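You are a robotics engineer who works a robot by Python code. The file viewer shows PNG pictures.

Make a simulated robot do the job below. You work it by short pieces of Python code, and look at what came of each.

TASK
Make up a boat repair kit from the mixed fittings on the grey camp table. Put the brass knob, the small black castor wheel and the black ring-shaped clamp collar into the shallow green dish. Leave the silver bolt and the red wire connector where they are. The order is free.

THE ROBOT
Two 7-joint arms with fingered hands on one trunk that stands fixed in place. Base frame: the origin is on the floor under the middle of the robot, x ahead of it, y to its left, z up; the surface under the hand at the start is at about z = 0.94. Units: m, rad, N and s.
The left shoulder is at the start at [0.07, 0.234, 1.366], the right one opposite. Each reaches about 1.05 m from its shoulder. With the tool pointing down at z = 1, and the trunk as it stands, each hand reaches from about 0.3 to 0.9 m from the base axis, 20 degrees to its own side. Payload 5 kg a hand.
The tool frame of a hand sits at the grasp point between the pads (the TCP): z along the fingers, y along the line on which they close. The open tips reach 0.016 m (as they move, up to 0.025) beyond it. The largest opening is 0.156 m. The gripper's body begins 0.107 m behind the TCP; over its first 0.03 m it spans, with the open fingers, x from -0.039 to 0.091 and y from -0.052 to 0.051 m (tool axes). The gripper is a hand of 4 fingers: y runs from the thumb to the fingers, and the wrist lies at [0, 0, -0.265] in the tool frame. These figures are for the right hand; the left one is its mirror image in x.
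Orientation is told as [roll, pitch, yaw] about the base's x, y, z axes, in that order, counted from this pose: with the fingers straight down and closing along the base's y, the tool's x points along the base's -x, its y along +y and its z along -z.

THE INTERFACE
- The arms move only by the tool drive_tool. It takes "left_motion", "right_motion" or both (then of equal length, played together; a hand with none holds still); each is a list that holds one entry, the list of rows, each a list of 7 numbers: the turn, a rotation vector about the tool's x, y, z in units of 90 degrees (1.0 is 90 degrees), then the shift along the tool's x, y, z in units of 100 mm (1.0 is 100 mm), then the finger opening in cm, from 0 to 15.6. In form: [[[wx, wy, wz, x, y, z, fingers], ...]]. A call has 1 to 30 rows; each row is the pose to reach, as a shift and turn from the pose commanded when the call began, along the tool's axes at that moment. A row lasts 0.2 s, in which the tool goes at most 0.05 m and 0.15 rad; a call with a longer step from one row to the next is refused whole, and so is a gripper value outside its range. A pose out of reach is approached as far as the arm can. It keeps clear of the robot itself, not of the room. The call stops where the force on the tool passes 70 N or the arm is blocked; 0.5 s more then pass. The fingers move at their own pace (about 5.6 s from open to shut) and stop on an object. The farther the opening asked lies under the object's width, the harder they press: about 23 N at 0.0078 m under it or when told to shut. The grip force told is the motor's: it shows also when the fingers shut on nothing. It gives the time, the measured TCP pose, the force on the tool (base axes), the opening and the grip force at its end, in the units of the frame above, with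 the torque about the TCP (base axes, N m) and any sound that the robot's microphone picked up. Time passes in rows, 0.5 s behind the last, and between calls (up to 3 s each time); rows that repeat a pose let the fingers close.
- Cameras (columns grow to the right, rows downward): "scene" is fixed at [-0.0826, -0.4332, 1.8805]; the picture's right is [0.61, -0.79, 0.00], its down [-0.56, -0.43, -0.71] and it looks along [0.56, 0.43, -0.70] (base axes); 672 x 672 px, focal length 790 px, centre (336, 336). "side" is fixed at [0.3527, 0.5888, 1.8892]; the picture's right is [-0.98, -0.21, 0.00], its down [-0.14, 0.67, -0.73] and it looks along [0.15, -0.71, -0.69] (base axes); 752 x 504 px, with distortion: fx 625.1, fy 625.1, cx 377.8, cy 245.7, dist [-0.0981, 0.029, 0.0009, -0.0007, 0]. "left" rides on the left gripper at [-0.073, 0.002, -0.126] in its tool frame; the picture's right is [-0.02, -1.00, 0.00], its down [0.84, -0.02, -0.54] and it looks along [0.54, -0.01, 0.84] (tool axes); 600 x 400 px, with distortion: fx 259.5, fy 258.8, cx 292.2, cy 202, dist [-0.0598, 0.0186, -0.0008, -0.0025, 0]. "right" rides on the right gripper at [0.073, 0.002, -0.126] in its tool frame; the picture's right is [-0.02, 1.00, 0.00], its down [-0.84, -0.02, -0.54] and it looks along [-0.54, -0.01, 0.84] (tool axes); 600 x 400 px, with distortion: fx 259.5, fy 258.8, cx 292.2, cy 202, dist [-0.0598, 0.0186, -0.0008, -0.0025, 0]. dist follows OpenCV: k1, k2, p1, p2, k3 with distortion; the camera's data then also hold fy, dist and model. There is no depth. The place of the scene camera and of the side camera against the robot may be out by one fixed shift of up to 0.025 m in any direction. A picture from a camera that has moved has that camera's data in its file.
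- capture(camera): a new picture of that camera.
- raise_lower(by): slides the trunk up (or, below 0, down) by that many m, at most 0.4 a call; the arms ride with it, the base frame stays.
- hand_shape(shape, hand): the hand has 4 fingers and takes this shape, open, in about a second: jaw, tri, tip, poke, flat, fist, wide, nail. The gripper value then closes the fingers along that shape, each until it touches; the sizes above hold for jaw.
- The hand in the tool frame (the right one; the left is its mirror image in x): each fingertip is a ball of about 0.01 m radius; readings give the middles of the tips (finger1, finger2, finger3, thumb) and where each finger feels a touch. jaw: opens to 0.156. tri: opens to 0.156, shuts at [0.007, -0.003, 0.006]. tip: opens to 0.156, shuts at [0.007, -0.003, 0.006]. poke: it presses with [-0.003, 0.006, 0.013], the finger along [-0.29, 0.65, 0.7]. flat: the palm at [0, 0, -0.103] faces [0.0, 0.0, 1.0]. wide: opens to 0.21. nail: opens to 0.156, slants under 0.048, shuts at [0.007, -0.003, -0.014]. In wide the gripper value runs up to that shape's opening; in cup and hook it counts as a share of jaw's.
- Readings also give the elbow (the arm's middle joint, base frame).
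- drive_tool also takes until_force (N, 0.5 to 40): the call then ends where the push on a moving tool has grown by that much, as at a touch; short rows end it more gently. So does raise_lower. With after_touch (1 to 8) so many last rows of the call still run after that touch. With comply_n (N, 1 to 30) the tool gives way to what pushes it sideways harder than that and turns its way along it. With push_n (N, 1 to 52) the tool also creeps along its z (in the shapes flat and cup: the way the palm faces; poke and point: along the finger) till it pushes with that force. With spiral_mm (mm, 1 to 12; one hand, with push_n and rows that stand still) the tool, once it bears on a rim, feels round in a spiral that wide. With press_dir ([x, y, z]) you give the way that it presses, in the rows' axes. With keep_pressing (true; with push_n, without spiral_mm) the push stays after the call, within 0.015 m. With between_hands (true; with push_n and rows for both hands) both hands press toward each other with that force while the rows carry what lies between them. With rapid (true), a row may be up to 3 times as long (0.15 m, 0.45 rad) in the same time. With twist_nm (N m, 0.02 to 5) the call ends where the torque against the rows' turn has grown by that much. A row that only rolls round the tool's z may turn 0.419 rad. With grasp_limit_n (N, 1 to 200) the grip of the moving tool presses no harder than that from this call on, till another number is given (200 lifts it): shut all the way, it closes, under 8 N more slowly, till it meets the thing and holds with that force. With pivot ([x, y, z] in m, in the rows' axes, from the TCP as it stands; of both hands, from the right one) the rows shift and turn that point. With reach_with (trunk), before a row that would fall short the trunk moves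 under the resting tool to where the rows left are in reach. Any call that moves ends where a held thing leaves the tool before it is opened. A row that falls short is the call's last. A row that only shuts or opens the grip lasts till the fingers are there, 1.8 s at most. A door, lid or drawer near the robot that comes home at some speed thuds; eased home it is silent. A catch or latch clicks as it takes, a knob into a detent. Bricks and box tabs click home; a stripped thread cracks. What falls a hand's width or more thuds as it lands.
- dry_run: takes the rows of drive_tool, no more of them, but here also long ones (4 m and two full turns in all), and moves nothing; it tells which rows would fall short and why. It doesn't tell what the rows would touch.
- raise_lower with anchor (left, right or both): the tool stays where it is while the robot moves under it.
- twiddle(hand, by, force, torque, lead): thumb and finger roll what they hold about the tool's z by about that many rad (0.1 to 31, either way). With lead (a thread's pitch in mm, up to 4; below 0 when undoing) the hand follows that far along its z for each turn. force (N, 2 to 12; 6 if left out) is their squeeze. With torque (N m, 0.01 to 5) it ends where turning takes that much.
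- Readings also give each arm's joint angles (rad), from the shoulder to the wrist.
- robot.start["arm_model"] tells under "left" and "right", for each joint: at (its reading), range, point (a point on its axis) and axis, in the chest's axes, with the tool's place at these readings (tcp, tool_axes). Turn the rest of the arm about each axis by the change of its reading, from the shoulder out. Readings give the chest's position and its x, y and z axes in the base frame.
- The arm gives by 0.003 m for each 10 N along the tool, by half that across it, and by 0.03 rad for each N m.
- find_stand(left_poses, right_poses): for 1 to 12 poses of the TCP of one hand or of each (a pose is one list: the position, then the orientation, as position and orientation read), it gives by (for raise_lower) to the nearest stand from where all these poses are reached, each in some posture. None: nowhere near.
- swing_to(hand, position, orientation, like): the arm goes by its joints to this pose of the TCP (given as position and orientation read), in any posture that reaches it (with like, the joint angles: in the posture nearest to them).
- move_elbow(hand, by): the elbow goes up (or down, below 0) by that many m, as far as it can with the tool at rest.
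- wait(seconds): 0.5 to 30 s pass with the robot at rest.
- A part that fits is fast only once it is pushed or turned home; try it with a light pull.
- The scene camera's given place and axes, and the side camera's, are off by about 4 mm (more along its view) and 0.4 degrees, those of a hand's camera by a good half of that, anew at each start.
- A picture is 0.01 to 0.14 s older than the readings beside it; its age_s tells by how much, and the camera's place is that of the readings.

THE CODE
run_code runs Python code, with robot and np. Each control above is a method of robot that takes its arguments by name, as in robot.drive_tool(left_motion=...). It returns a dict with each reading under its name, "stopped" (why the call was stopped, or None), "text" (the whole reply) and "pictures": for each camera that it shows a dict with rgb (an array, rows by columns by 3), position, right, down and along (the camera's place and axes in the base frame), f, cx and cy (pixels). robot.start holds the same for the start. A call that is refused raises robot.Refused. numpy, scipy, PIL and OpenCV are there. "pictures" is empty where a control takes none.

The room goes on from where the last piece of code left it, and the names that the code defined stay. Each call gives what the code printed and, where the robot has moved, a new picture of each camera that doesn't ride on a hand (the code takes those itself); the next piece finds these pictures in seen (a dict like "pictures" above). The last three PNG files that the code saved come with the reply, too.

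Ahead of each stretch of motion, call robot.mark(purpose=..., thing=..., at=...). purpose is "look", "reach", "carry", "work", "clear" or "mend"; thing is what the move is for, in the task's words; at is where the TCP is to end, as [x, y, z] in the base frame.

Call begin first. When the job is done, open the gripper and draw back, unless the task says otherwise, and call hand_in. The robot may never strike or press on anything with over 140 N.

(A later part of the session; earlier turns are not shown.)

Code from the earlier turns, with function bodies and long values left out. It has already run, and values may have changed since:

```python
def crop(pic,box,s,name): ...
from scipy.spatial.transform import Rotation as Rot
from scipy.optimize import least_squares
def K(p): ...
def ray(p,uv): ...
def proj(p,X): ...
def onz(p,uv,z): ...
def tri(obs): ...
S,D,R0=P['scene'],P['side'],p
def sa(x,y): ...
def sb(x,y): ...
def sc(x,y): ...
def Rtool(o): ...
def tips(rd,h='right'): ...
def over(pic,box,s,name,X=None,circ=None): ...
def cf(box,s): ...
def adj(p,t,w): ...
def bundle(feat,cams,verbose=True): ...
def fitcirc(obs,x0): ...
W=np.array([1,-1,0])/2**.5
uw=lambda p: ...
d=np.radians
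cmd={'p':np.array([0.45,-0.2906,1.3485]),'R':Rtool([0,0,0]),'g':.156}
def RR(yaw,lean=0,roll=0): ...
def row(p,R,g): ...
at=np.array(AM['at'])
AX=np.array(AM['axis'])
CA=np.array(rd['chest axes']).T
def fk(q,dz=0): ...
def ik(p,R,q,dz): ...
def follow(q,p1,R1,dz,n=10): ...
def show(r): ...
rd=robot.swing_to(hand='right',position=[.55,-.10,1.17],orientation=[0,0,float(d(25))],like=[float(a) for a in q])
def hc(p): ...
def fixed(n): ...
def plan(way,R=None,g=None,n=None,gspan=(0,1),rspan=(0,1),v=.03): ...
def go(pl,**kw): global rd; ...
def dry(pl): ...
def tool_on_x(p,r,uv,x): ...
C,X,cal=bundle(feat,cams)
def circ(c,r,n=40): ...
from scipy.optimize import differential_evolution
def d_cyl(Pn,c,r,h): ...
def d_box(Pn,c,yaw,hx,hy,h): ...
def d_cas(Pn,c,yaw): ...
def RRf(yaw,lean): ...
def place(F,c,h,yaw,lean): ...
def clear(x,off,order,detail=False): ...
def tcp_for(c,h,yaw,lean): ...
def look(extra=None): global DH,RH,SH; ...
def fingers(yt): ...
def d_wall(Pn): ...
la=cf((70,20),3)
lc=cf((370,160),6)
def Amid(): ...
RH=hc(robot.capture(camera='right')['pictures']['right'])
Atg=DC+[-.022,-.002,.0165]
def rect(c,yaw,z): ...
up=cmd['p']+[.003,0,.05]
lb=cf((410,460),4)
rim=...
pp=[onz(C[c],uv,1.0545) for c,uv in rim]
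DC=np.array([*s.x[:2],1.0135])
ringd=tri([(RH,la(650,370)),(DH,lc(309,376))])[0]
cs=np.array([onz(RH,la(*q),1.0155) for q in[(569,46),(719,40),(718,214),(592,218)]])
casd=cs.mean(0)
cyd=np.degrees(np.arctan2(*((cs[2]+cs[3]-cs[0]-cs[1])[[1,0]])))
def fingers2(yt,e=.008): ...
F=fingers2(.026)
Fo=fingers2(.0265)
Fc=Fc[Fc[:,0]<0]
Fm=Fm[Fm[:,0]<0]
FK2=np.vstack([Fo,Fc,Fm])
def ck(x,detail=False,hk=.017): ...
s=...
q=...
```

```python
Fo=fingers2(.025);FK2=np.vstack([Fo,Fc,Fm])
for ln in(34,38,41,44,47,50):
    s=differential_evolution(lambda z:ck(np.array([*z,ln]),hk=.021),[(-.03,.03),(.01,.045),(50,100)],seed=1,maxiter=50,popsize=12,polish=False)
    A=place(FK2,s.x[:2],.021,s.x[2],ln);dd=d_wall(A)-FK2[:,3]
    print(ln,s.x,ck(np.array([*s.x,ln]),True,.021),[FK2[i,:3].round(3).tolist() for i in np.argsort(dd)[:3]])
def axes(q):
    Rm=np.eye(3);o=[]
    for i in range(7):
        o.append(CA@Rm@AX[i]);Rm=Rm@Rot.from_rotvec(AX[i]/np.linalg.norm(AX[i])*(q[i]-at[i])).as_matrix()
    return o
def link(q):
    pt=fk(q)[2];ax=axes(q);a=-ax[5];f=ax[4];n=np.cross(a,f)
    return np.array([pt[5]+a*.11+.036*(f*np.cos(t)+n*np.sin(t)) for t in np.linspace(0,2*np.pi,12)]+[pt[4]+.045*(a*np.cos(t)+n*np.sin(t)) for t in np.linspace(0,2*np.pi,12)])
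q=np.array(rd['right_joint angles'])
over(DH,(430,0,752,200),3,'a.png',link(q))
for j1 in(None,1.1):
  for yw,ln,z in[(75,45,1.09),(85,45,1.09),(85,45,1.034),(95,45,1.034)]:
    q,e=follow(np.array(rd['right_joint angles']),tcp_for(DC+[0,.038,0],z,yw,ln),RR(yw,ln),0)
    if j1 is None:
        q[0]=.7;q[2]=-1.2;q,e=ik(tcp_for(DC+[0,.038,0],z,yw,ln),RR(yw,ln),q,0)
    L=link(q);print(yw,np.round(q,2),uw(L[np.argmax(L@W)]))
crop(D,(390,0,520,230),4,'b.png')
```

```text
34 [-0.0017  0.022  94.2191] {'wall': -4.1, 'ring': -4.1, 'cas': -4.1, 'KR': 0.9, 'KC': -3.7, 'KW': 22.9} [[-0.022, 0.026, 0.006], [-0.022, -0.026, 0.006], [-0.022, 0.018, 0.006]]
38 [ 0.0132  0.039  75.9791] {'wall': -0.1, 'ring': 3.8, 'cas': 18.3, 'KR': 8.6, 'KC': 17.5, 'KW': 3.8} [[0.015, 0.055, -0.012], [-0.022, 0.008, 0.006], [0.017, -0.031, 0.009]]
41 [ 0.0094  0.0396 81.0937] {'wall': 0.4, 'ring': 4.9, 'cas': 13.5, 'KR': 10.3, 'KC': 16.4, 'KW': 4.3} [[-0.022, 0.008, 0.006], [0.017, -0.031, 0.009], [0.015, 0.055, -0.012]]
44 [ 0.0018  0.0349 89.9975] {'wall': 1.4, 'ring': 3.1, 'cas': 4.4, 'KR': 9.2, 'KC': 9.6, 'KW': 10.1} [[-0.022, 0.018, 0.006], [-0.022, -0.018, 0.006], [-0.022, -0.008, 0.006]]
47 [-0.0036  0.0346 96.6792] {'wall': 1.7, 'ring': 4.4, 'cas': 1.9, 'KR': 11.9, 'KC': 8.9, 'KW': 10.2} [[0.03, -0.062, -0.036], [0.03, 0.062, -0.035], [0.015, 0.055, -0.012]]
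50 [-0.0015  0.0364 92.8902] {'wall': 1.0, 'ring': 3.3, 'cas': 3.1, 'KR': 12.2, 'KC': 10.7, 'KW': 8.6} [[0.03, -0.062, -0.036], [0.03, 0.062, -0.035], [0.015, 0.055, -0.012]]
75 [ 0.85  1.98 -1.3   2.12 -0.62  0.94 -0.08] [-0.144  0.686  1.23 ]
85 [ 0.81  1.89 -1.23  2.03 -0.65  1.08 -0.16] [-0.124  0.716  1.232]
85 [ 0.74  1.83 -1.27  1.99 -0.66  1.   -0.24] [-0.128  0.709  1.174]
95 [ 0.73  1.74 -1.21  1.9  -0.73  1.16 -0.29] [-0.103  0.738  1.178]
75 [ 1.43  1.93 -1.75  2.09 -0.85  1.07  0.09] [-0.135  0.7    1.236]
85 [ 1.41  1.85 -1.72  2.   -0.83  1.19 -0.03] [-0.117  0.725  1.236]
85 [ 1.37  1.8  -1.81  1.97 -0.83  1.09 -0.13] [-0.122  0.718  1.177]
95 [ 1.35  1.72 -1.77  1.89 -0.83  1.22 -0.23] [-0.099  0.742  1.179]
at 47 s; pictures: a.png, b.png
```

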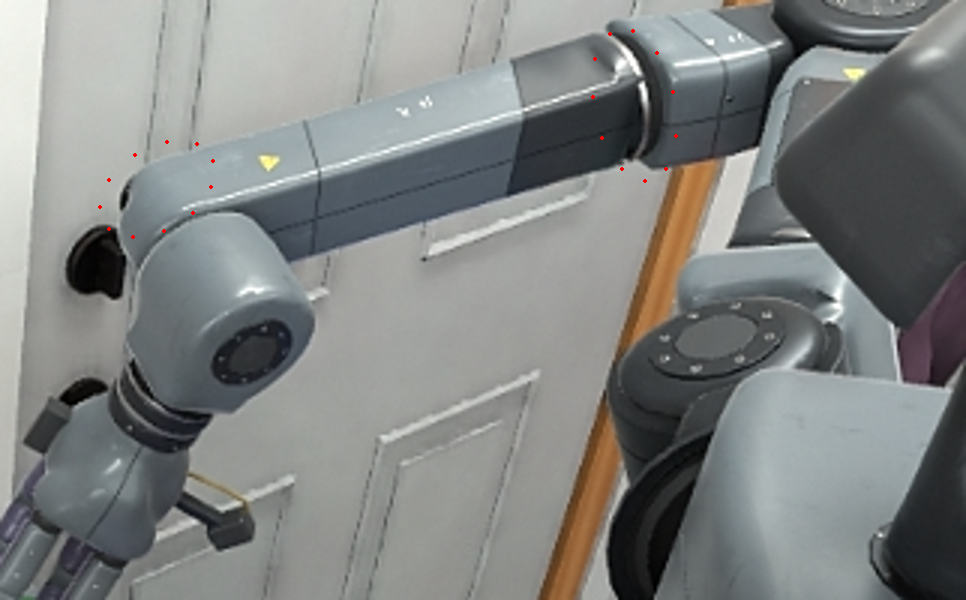

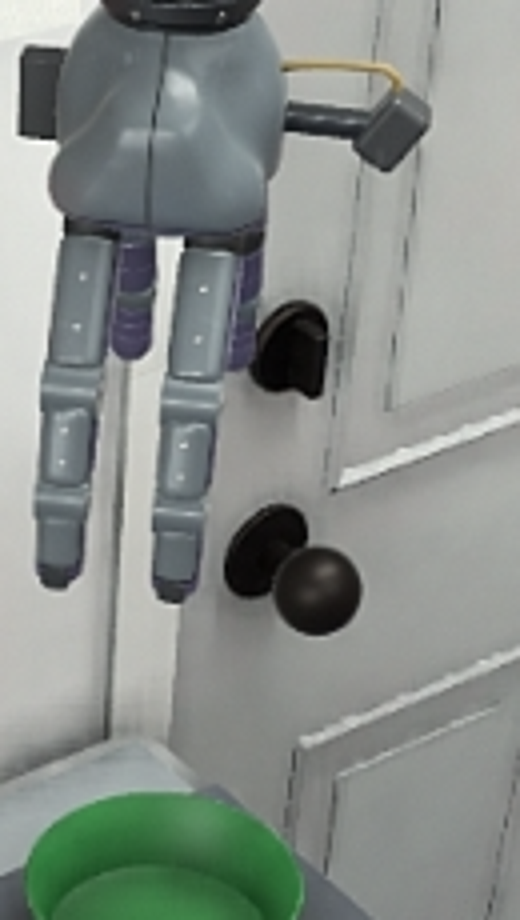

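```python
kyaw,klean=42,45
kc=np.array([.8277,-.0757])
gp=tcp_for(kc,.959,kyaw,klean);kv=np.array([np.cos(d(kyaw)),np.sin(d(kyaw)),0])
pre=gp+[0,0,.035]-kv*.01
pl=plan([[.47,-.34,1.14],gp-kv*.07+[0,0,.13],pre],RR(kyaw,klean),.054,v=.045,gspan=(.15,.8),rspan=(0,.92))
t=robot.dry_run(right_motion=[[row(*a) for a in pl]+[row(gp,RR(kyaw,klean),.05)]])['text'];print(len(pl),t)
assert t.startswith('every')
robot.mark(purpose='reach',thing='brass knob',at=gp.tolist())
go(pl);print(Amid(),fk(np.array(rd['right_joint angles']))[2][3:6])
def kmodel(c): return np.vstack([circ([*c,.941],.011,16),circ([*c,.9595],.0155,20),circ([*c,.966],.0135,20)])
RH=hc(robot.capture(camera='right')['pictures']['right'])
over(RH,(190,10,400,200),6,'a.png',kmodel(kc))
```

```text
18 every row is in reach
right fingertips at the last pose, as now bent (base frame): [[0.814, -0.058, 0.958], [0.837, -0.039, 0.99], [0.866, -0.072, 0.99], [0.844, -0.093, 0.959]]
stop None t 51.5
  position [0.8278, -0.0748, 1.0131]
  orientation [0.002, -0.788, 0.729]
  ft_force [0.4, -0.8, -0.4]
  ft_torque [0.0, 0.0, 0.04]
  width 0.0519
  finger_force 0.1
  fingertips [[0.0212, 0.0361, 0.0072], [-0.0227, 0.0356, 0.0067], [-0.0215, -0.036, 0.0076], [0.0219, -0.036, 0.0075]]
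  joint angles [1.061, 0.668, -1.194, 1.232, -1.724, 0.721, 1.232]
  elbow [0.3347, -0.4268, 1.2333]
 > right joints allow a turn about the tool's z of: [1.745, -4.189]
[ 0.8203 -0.0814  0.9926] [array([ 0.333 , -0.4276,  1.2327]), array([ 0.4646, -0.3894,  1.2082]), array([ 0.6842, -0.1922,  1.198 ])]
at 51 s; pictures: scene, side, a.png
```

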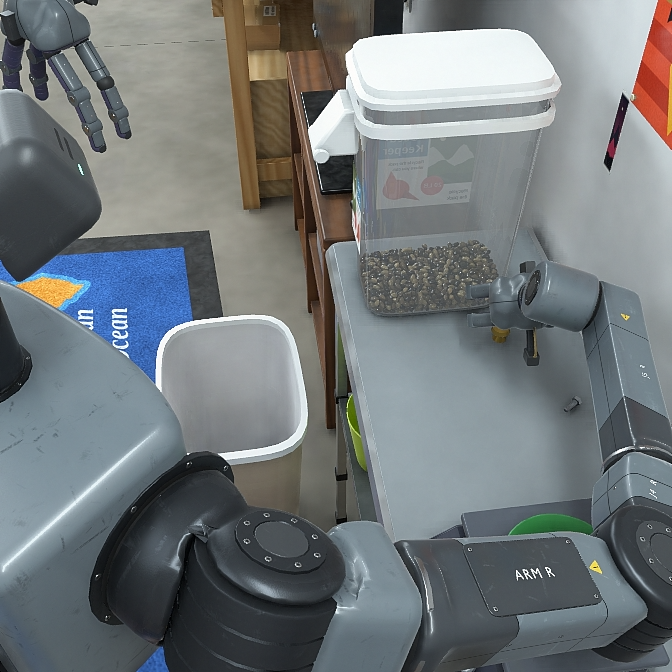

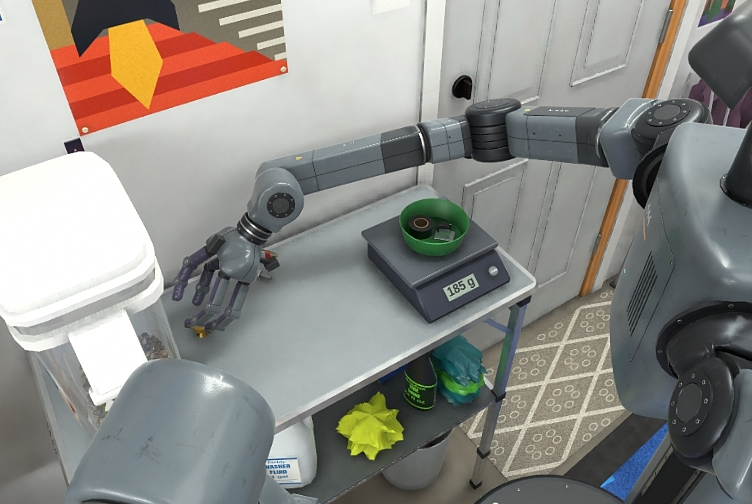

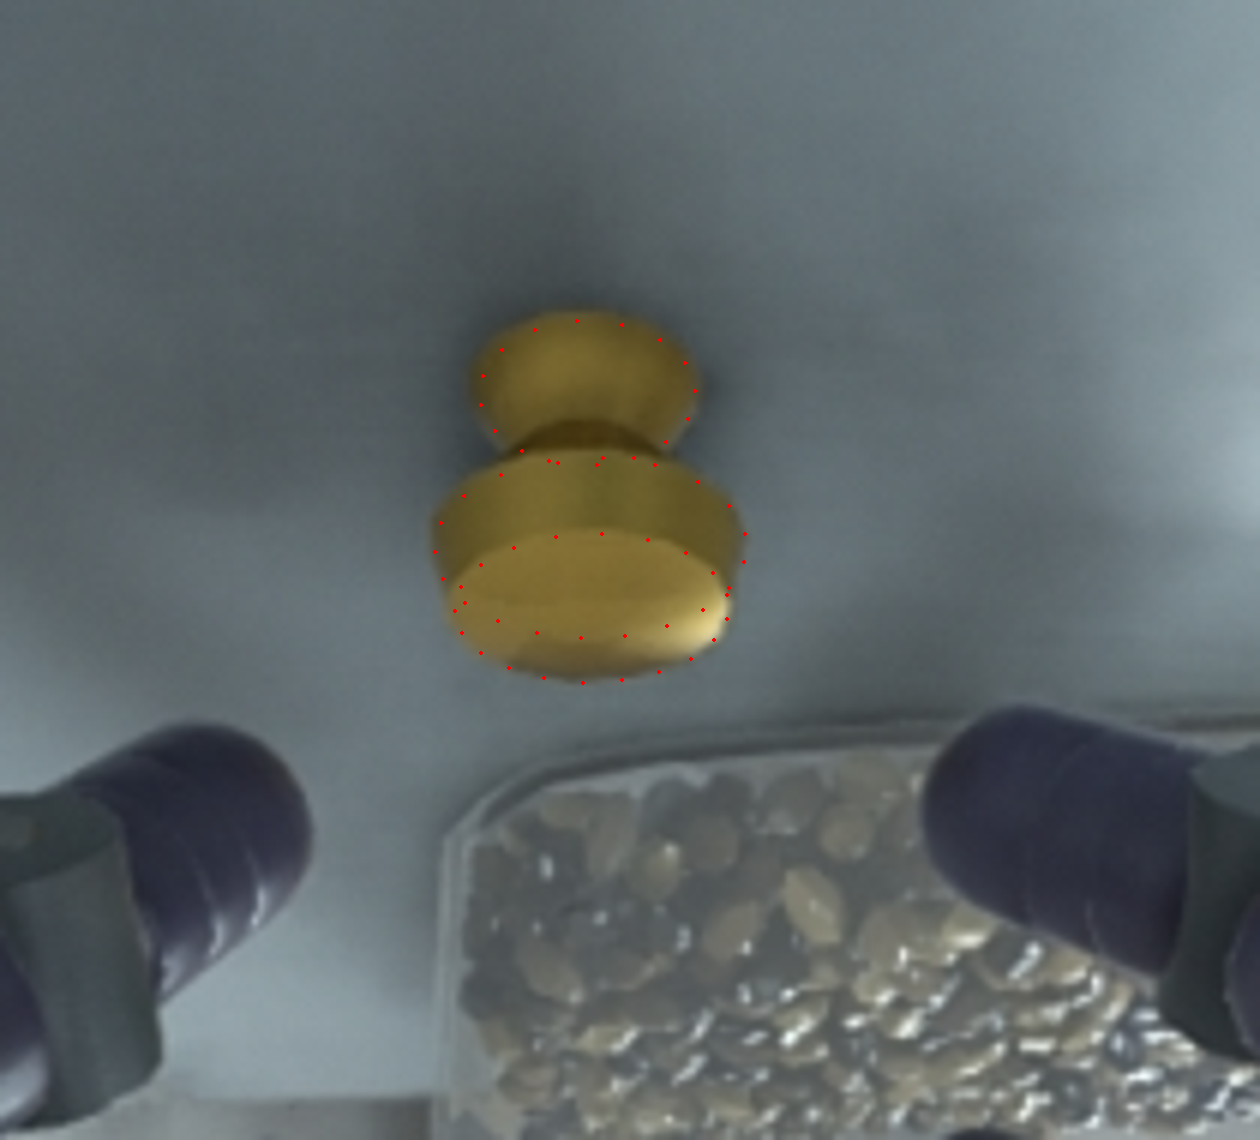

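```python
def Apt(): return np.array(rd['right_position'])+Rtool(rd['right_orientation'])@[.022,0,.0057]
kc=np.array([.8272,-.0767])
tgt=cmd['p']+np.array([*kc,.9585])-Apt()
go(plan([tgt],g=.047,n=5),until_force=4)
print(Apt())
RH=hc(robot.capture(camera='right')['pictures']['right'])
over(RH,(190,60,400,220),6,'a.png',np.vstack([kmodel(kc),Apt()]))
DH=fixed('side');over(DH,(170,280,260,360),11,'b.png',np.vstack([kmodel(kc)[::2],Apt()]))
```

```text
stop None t 54.0
  position [0.8379, -0.07, 0.9791]
  orientation [0.002, -0.788, 0.729]
  ft_force [-0.2, -0.6, 0.9]
  ft_torque [0.02, -0.04, 0.04]
  width 0.0458
  finger_force 0.0
  fingertips [[0.0218, 0.0346, 0.0071], [-0.0221, 0.0337, 0.007], [-0.0221, -0.0329, 0.007], [0.0222, -0.0333, 0.0068]]
  joint angles [1.028, 0.614, -1.196, 1.145, -1.709, 0.677, 1.168]
  elbow [0.3397, -0.4113, 1.221]
 > right joints allow a turn about the tool's z of: [1.92, -4.014]
[ 0.8293 -0.0776  0.9595]
at 54 s; pictures: scene, side, a.png, b.png
```

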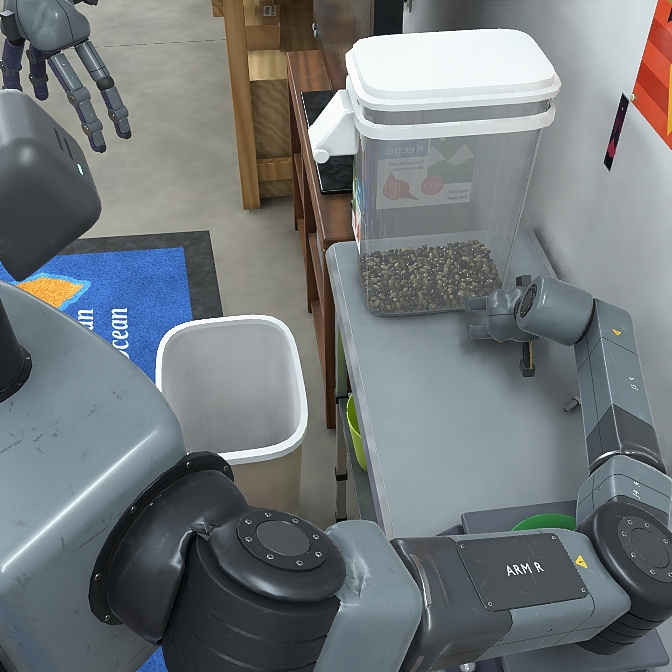

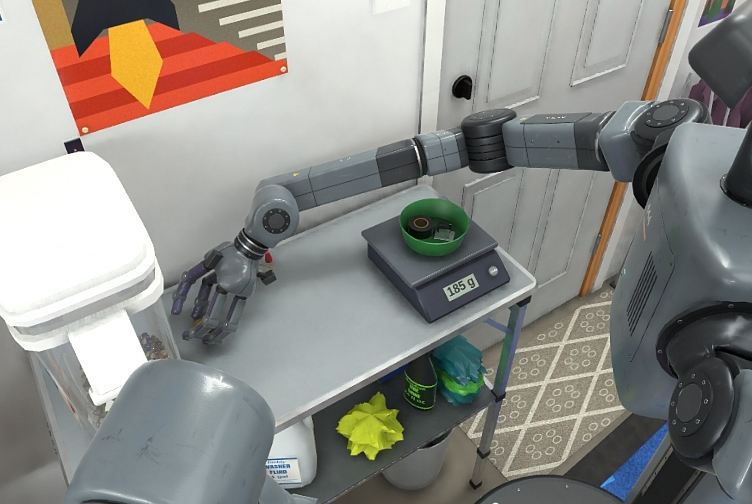

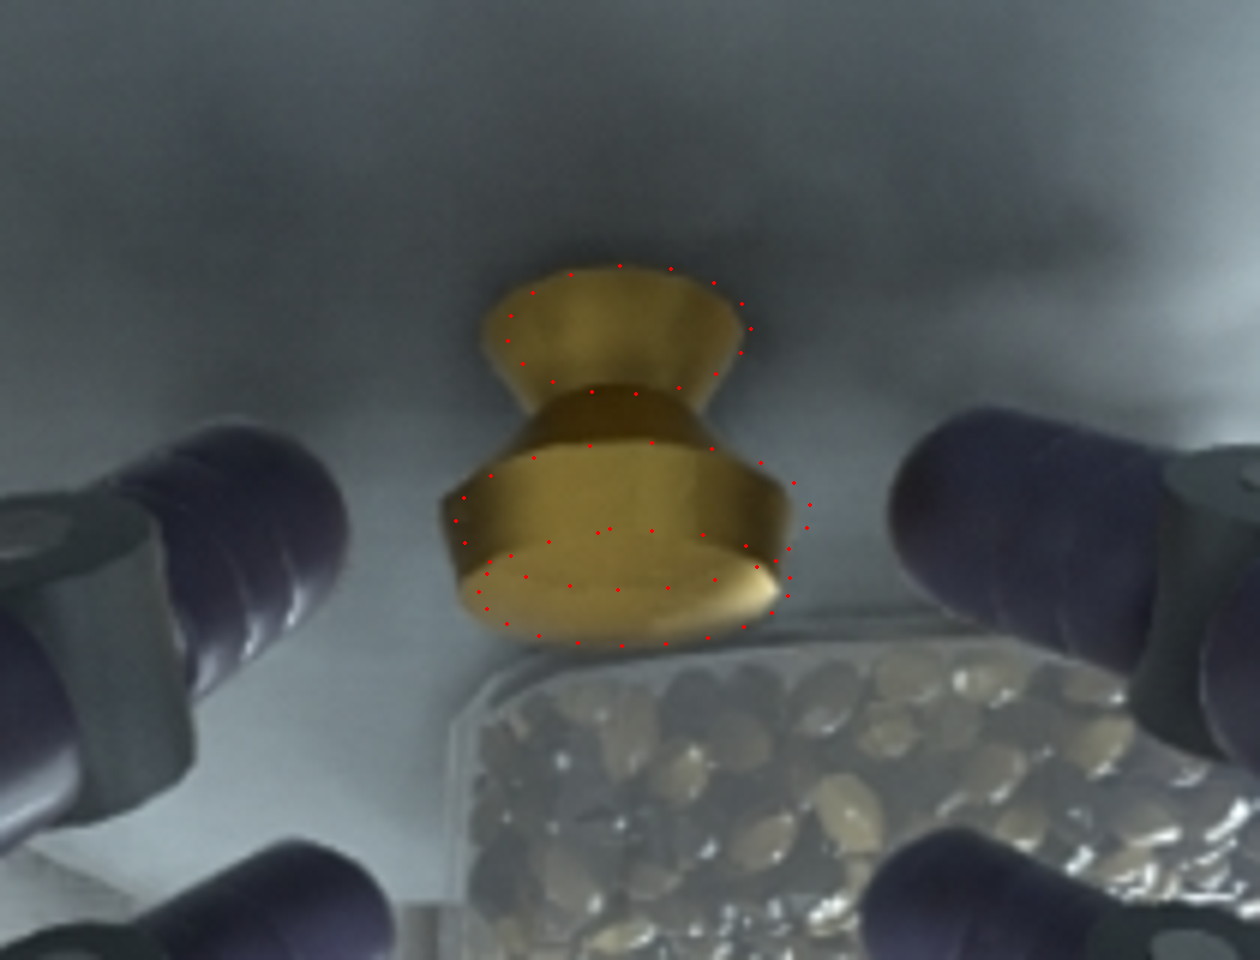

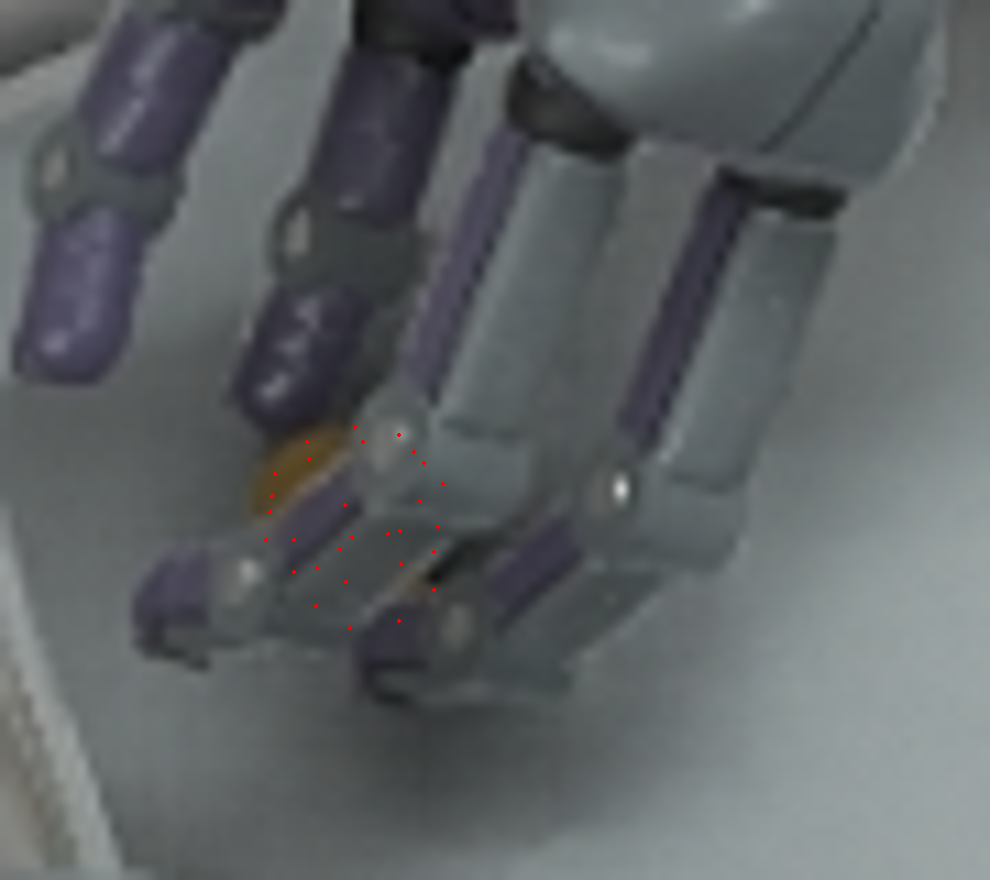

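```python
tgt=cmd['p']+[0,0,-.0015]-kv*.0005
go([(tgt,cmd['R'],.041),(tgt,cmd['R'],.018)],grasp_limit_n=12)
print(Apt(),Amid())
RH=hc(robot.capture(camera='right')['pictures']['right'])
over(RH,(190,60,400,220),6,'a.png',np.vstack([kmodel(kc),Apt()]))
```

```text
stop None t 55.3
  position [0.836, -0.0702, 0.9774]
  orientation [0.002, -0.788, 0.729]
  ft_force [-0.1, 0.3, 0.6]
  ft_torque [0.03, 0.03, 0.02]
  width 0.0255
  finger_force 12.1
  fingertips [[0.0216, 0.0216, 0.0061], [-0.0223, 0.0091, -0.0003], [-0.0214, -0.008, 0.0005], [0.0224, -0.0235, 0.0058]]
  joint angles [1.025, 0.616, -1.196, 1.147, -1.709, 0.675, 1.168]
  elbow [0.3379, -0.4104, 1.2209]
 > right_touch: [[0.0209, 0.0148, 0.0063], -, -, [0.0213, -0.0159, 0.0059]]
 > right joints allow a turn about the tool's z of: [1.92, -4.014]
[ 0.8274 -0.0778  0.9578] [ 0.8282 -0.0784  0.9576]
at 55 s; pictures: scene, side, a.png
```

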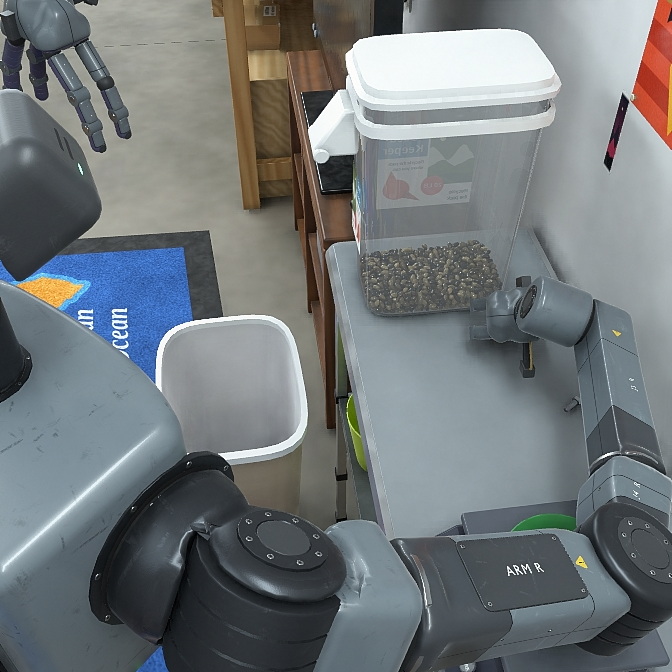

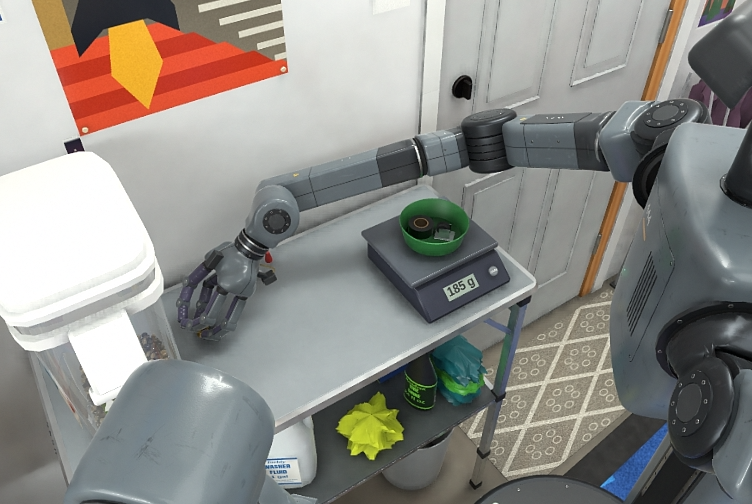

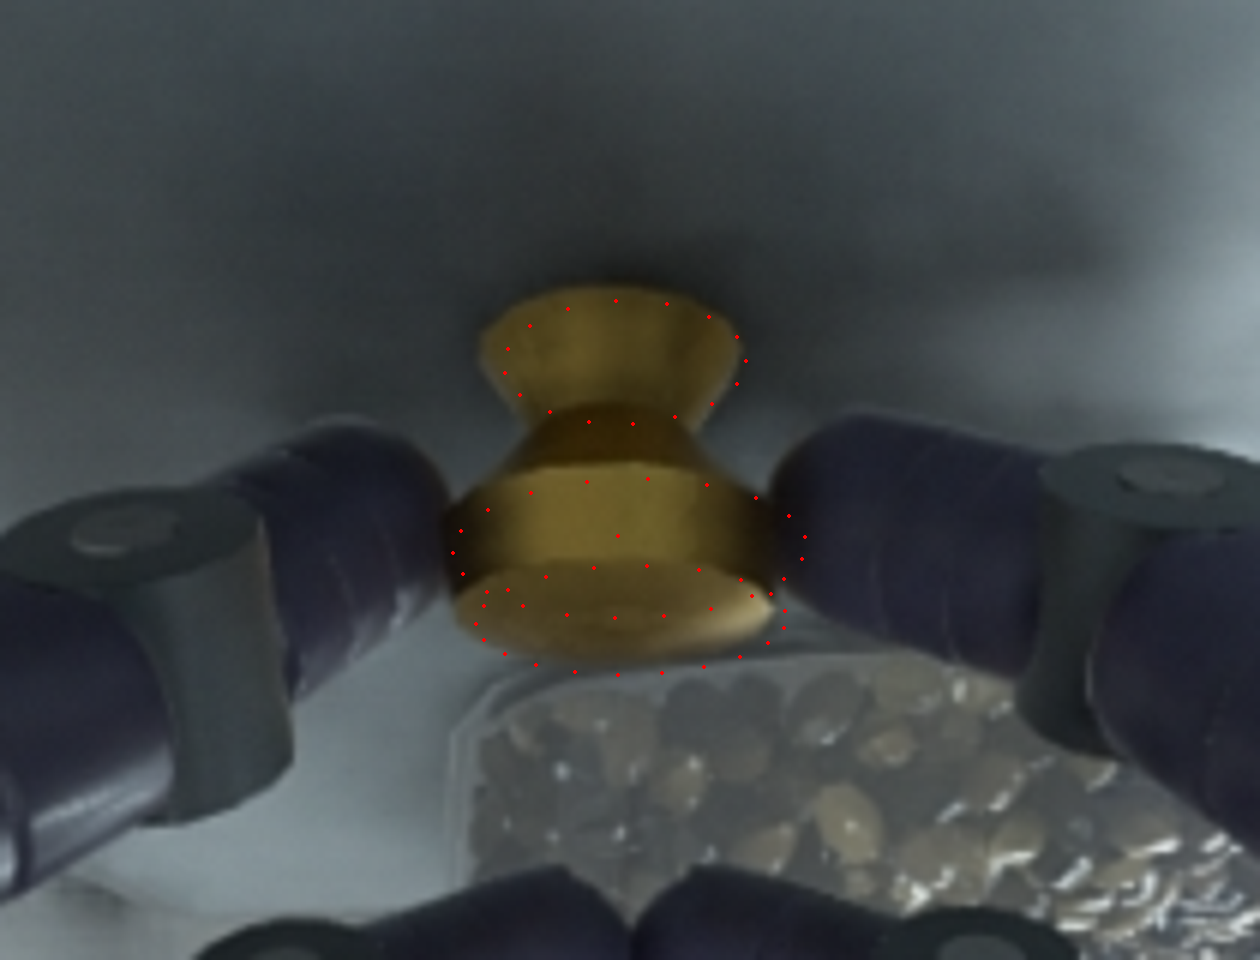

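```python
Fo=fingers2(.0255);FK2=np.vstack([Fo,Fc-[0,0,.005,0],Fm-[0,0,.002,0]])
s=differential_evolution(lambda z:ck(z,hk=.0195),[(-.03,.03),(.01,.045),(60,94),(42,48)],seed=1,maxiter=60,popsize=12,polish=False)
kx=s.x;print(kx,ck(kx,True,.0195))
Rk=RR(kx[2],kx[3]);Ktg=DC+[kx[0],kx[1],.0195]
fp=Ktg-Rk@[.022,-.0005,.0058];p0=cmd['p']
pl=plan([p0+[0,0,.07]-kv*.01,[.68,-.15,1.15],[fp[0],fp[1],1.155],fp+[0,0,.055]],Rk,v=.04,rspan=(.15,.95))
q=np.array(rd['right_joint angles']);wm=0;zc=9
for p_,R_,g_ in pl:
    q,e=ik(p_,R_,q,0);wm=max(wm,(link(q)@W).max())
    Hh=p_+np.vstack([FK2[:,:3],[.091,0,-.13],[.08,0,-.115]])@R_.T
    near=np.linalg.norm(Hh[:,:2]-DC[:2],axis=1)<.16
    if near.any(): zc=min(zc,Hh[near,2].min())
t=robot.dry_run(right_motion=[[row(*a) for a in pl]+[row(fp,Rk,.018)]])['text'];print(len(pl),wm,zc,t)
assert t.startswith('every') and wm<.765 and zc>1.07
robot.mark(purpose='carry',thing='brass knob',at=fp.tolist())
go(pl);print(Amid(),Ktg)
look(np.vstack([circ(ringd,.0255),rect(casd,cyd,1.0155)]))
```

```text
[ 0.0004  0.0345 89.9724 46.125 ] {'wall': 1.0, 'ring': 1.2, 'cas': 3.7, 'KR': 9.6, 'KC': 9.0, 'KW': 10.5}
22 0.7521834275331069 1.082177853257304 every row is in reach
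right fingertips at the last pose, as now bent (base frame): [[0.409, -0.326, 1.032], [0.422, -0.3, 1.068], [0.439, -0.3, 1.068], [0.454, -0.327, 1.032]]
stop None t 60.1
  position [0.4307, -0.3141, 1.1086]
  orientation [0.003, -0.805, 1.562]
  ft_force [0.3, 0.8, -1.0]
  ft_torque [0.01, 0.0, 0.01]
  width 0.0246
  finger_force 11.4
  fingertips [[0.0216, 0.0216, 0.0061], [-0.0224, 0.009, 0.0015], [-0.0214, -0.008, 0.0005], [0.0224, -0.0235, 0.0058]]
  joint angles [0.738, 1.866, -1.162, 2.004, -0.641, 1.134, -0.225]
  elbow [0.0303, -0.5784, 1.4285]
 > right_touch: [[0.0212, 0.0162, 0.0059], -, -, [0.0214, -0.0157, 0.0063]]
 > right joints allow a turn about the tool's z of: [4.014, -2.793]
[ 0.4315 -0.3251  1.0886] [ 0.4316 -0.3265  1.033 ]
at 60 s; pictures: scene, side, a.png, b.png, c.png
```

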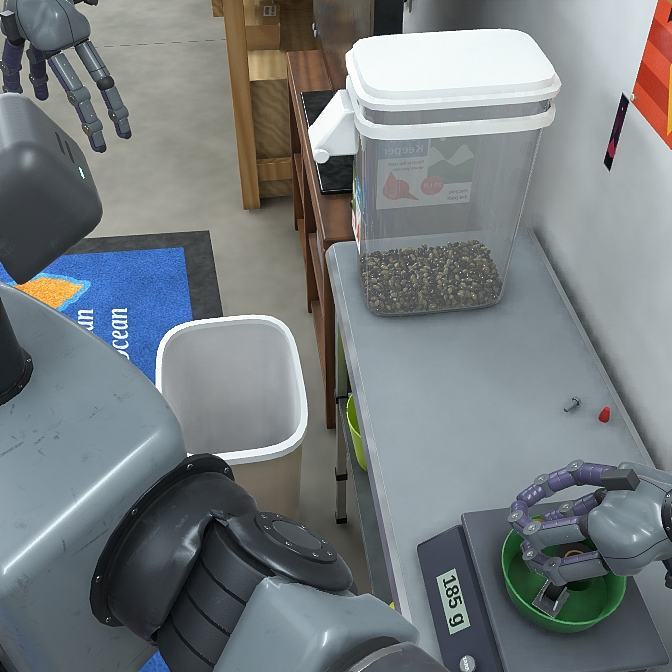

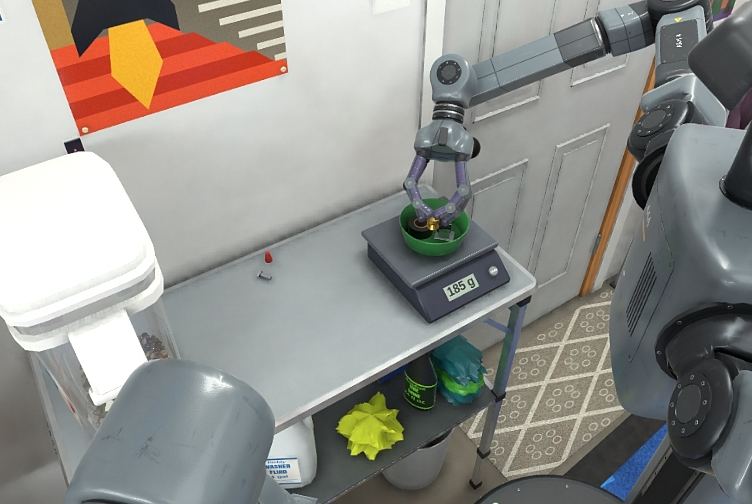

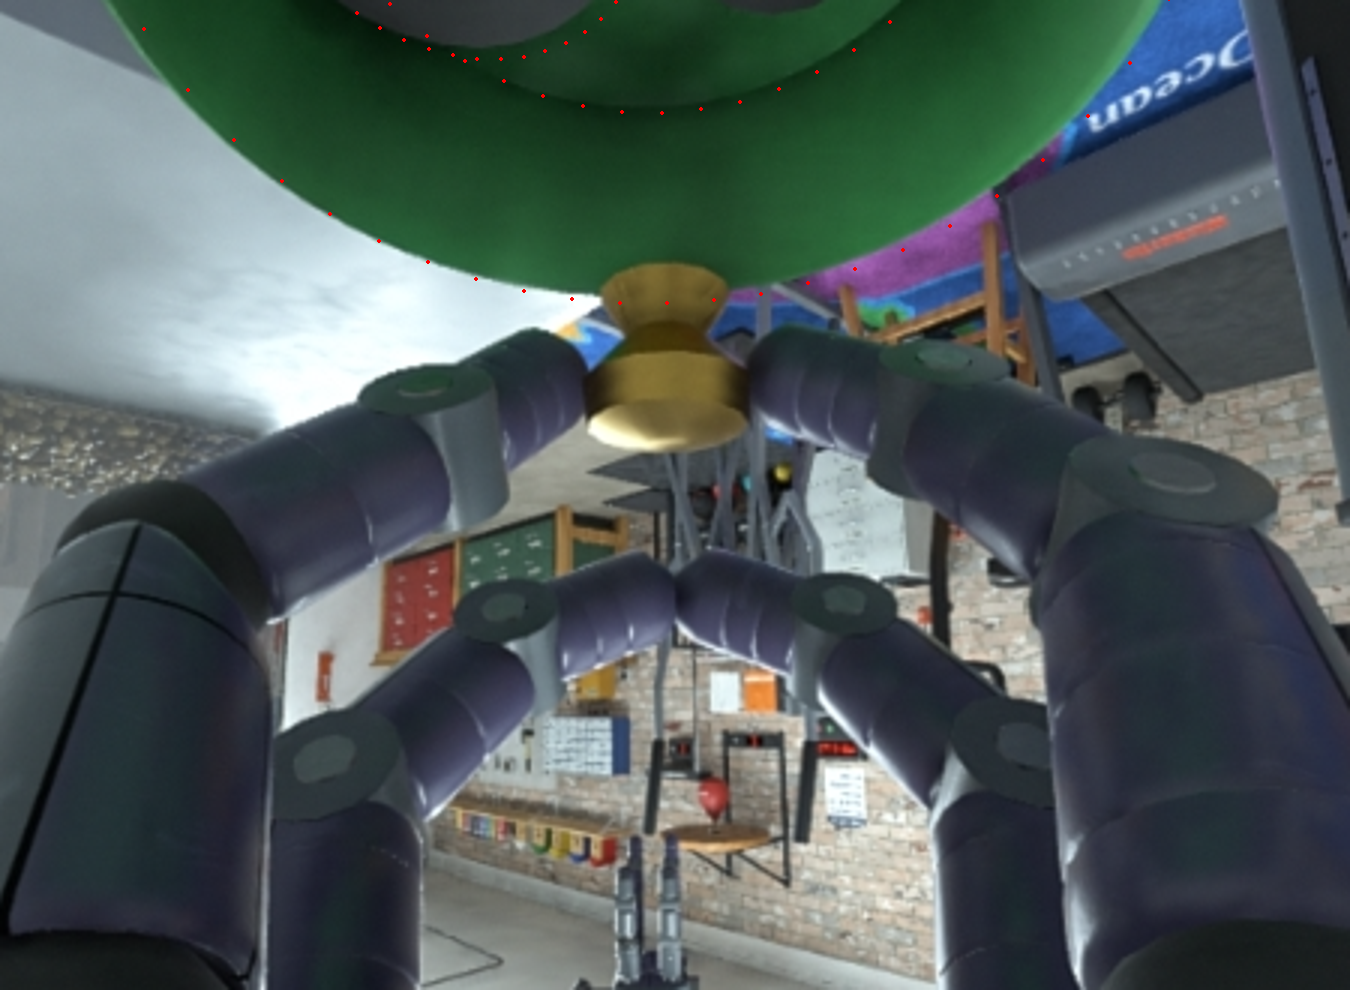

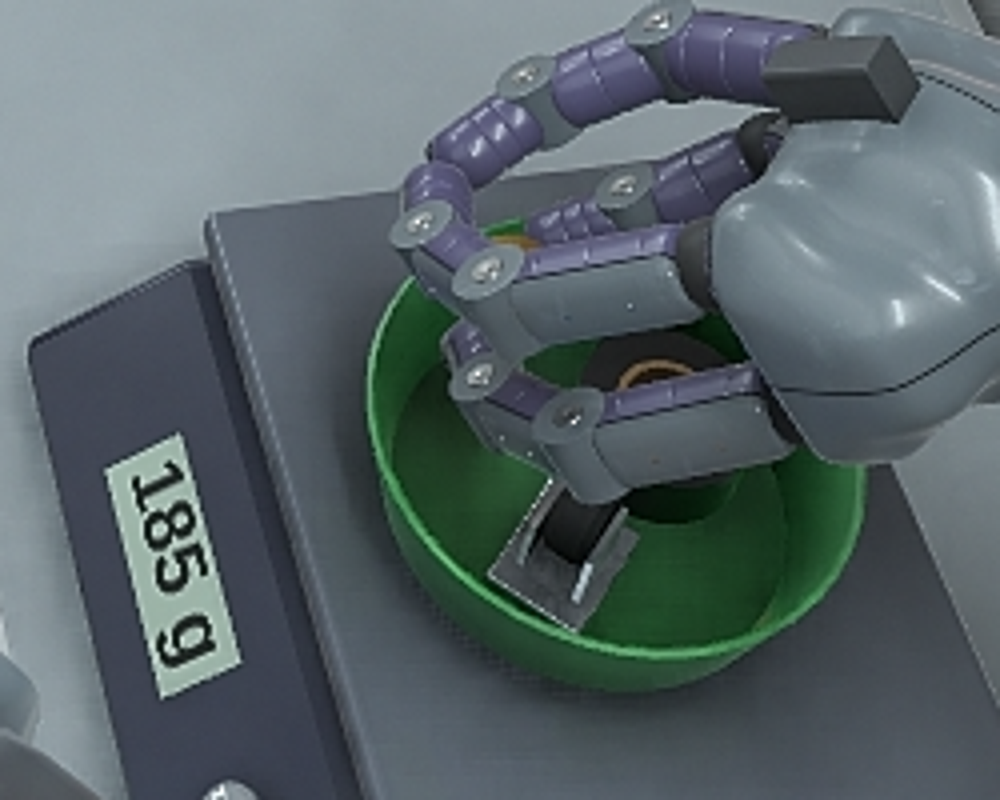

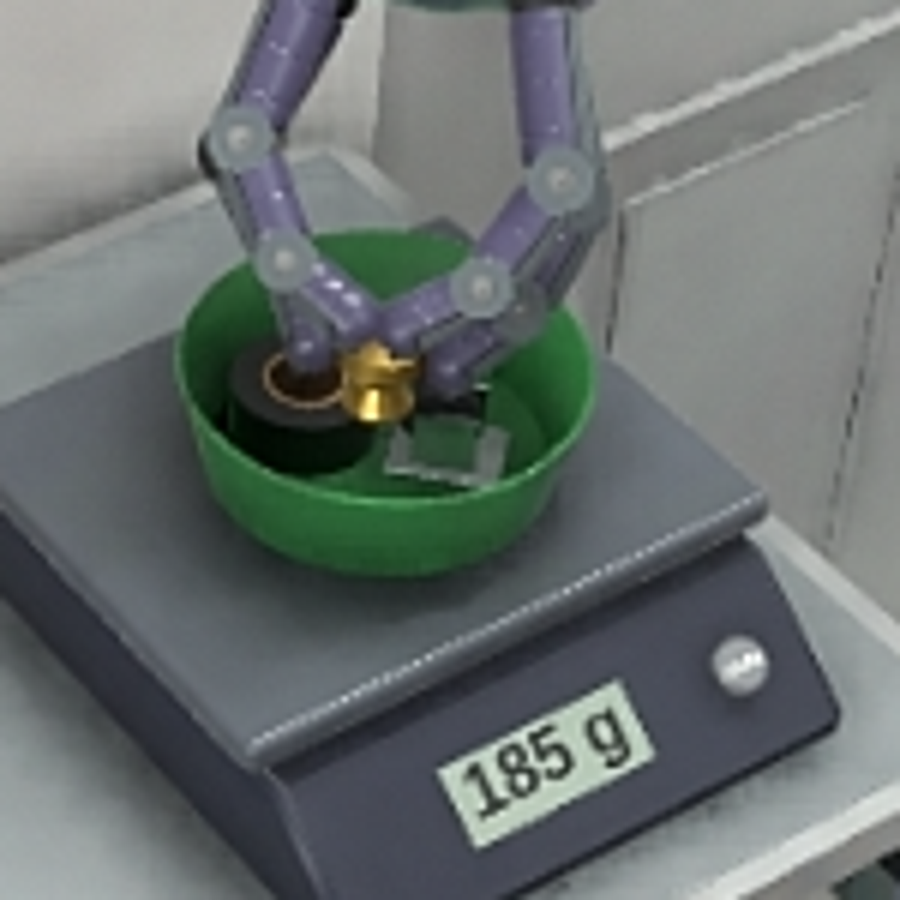

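```python
tgt=cmd['p']+Ktg+[0,-.0012,-.001]-Amid()
go(plan([tgt+[0,0,.03],tgt],n=6),until_force=3)
print(Amid(),Ktg)
look(np.vstack([circ(ringd,.0255),rect(casd,cyd,1.0155)]))
```

```text
stop None t 62.8
  position [0.4312, -0.3182, 1.0502]
  orientation [0.003, -0.805, 1.564]
  ft_force [-0.1, -0.1, 0.4]
  ft_torque [0.0, -0.02, -0.01]
  width 0.0246
  finger_force 12.4
  fingertips [[0.0216, 0.0216, 0.0061], [-0.0224, 0.009, 0.0015], [-0.0214, -0.008, 0.0005], [0.0224, -0.0235, 0.0058]]
  joint angles [0.684, 1.803, -1.223, 1.953, -0.66, 1.065, -0.304]
  elbow [0.0475, -0.5831, 1.4091]
 > right_touch: [[0.0207, 0.016, 0.0061], -, -, [0.0214, -0.0165, 0.0063]]
 > right joints allow a turn about the tool's z of: [4.189, -2.618]
[ 0.4321 -0.3292  1.0302] [ 0.4316 -0.3265  1.033 ]
at 63 s; pictures: scene, side, a.png, b.png, c.png
```

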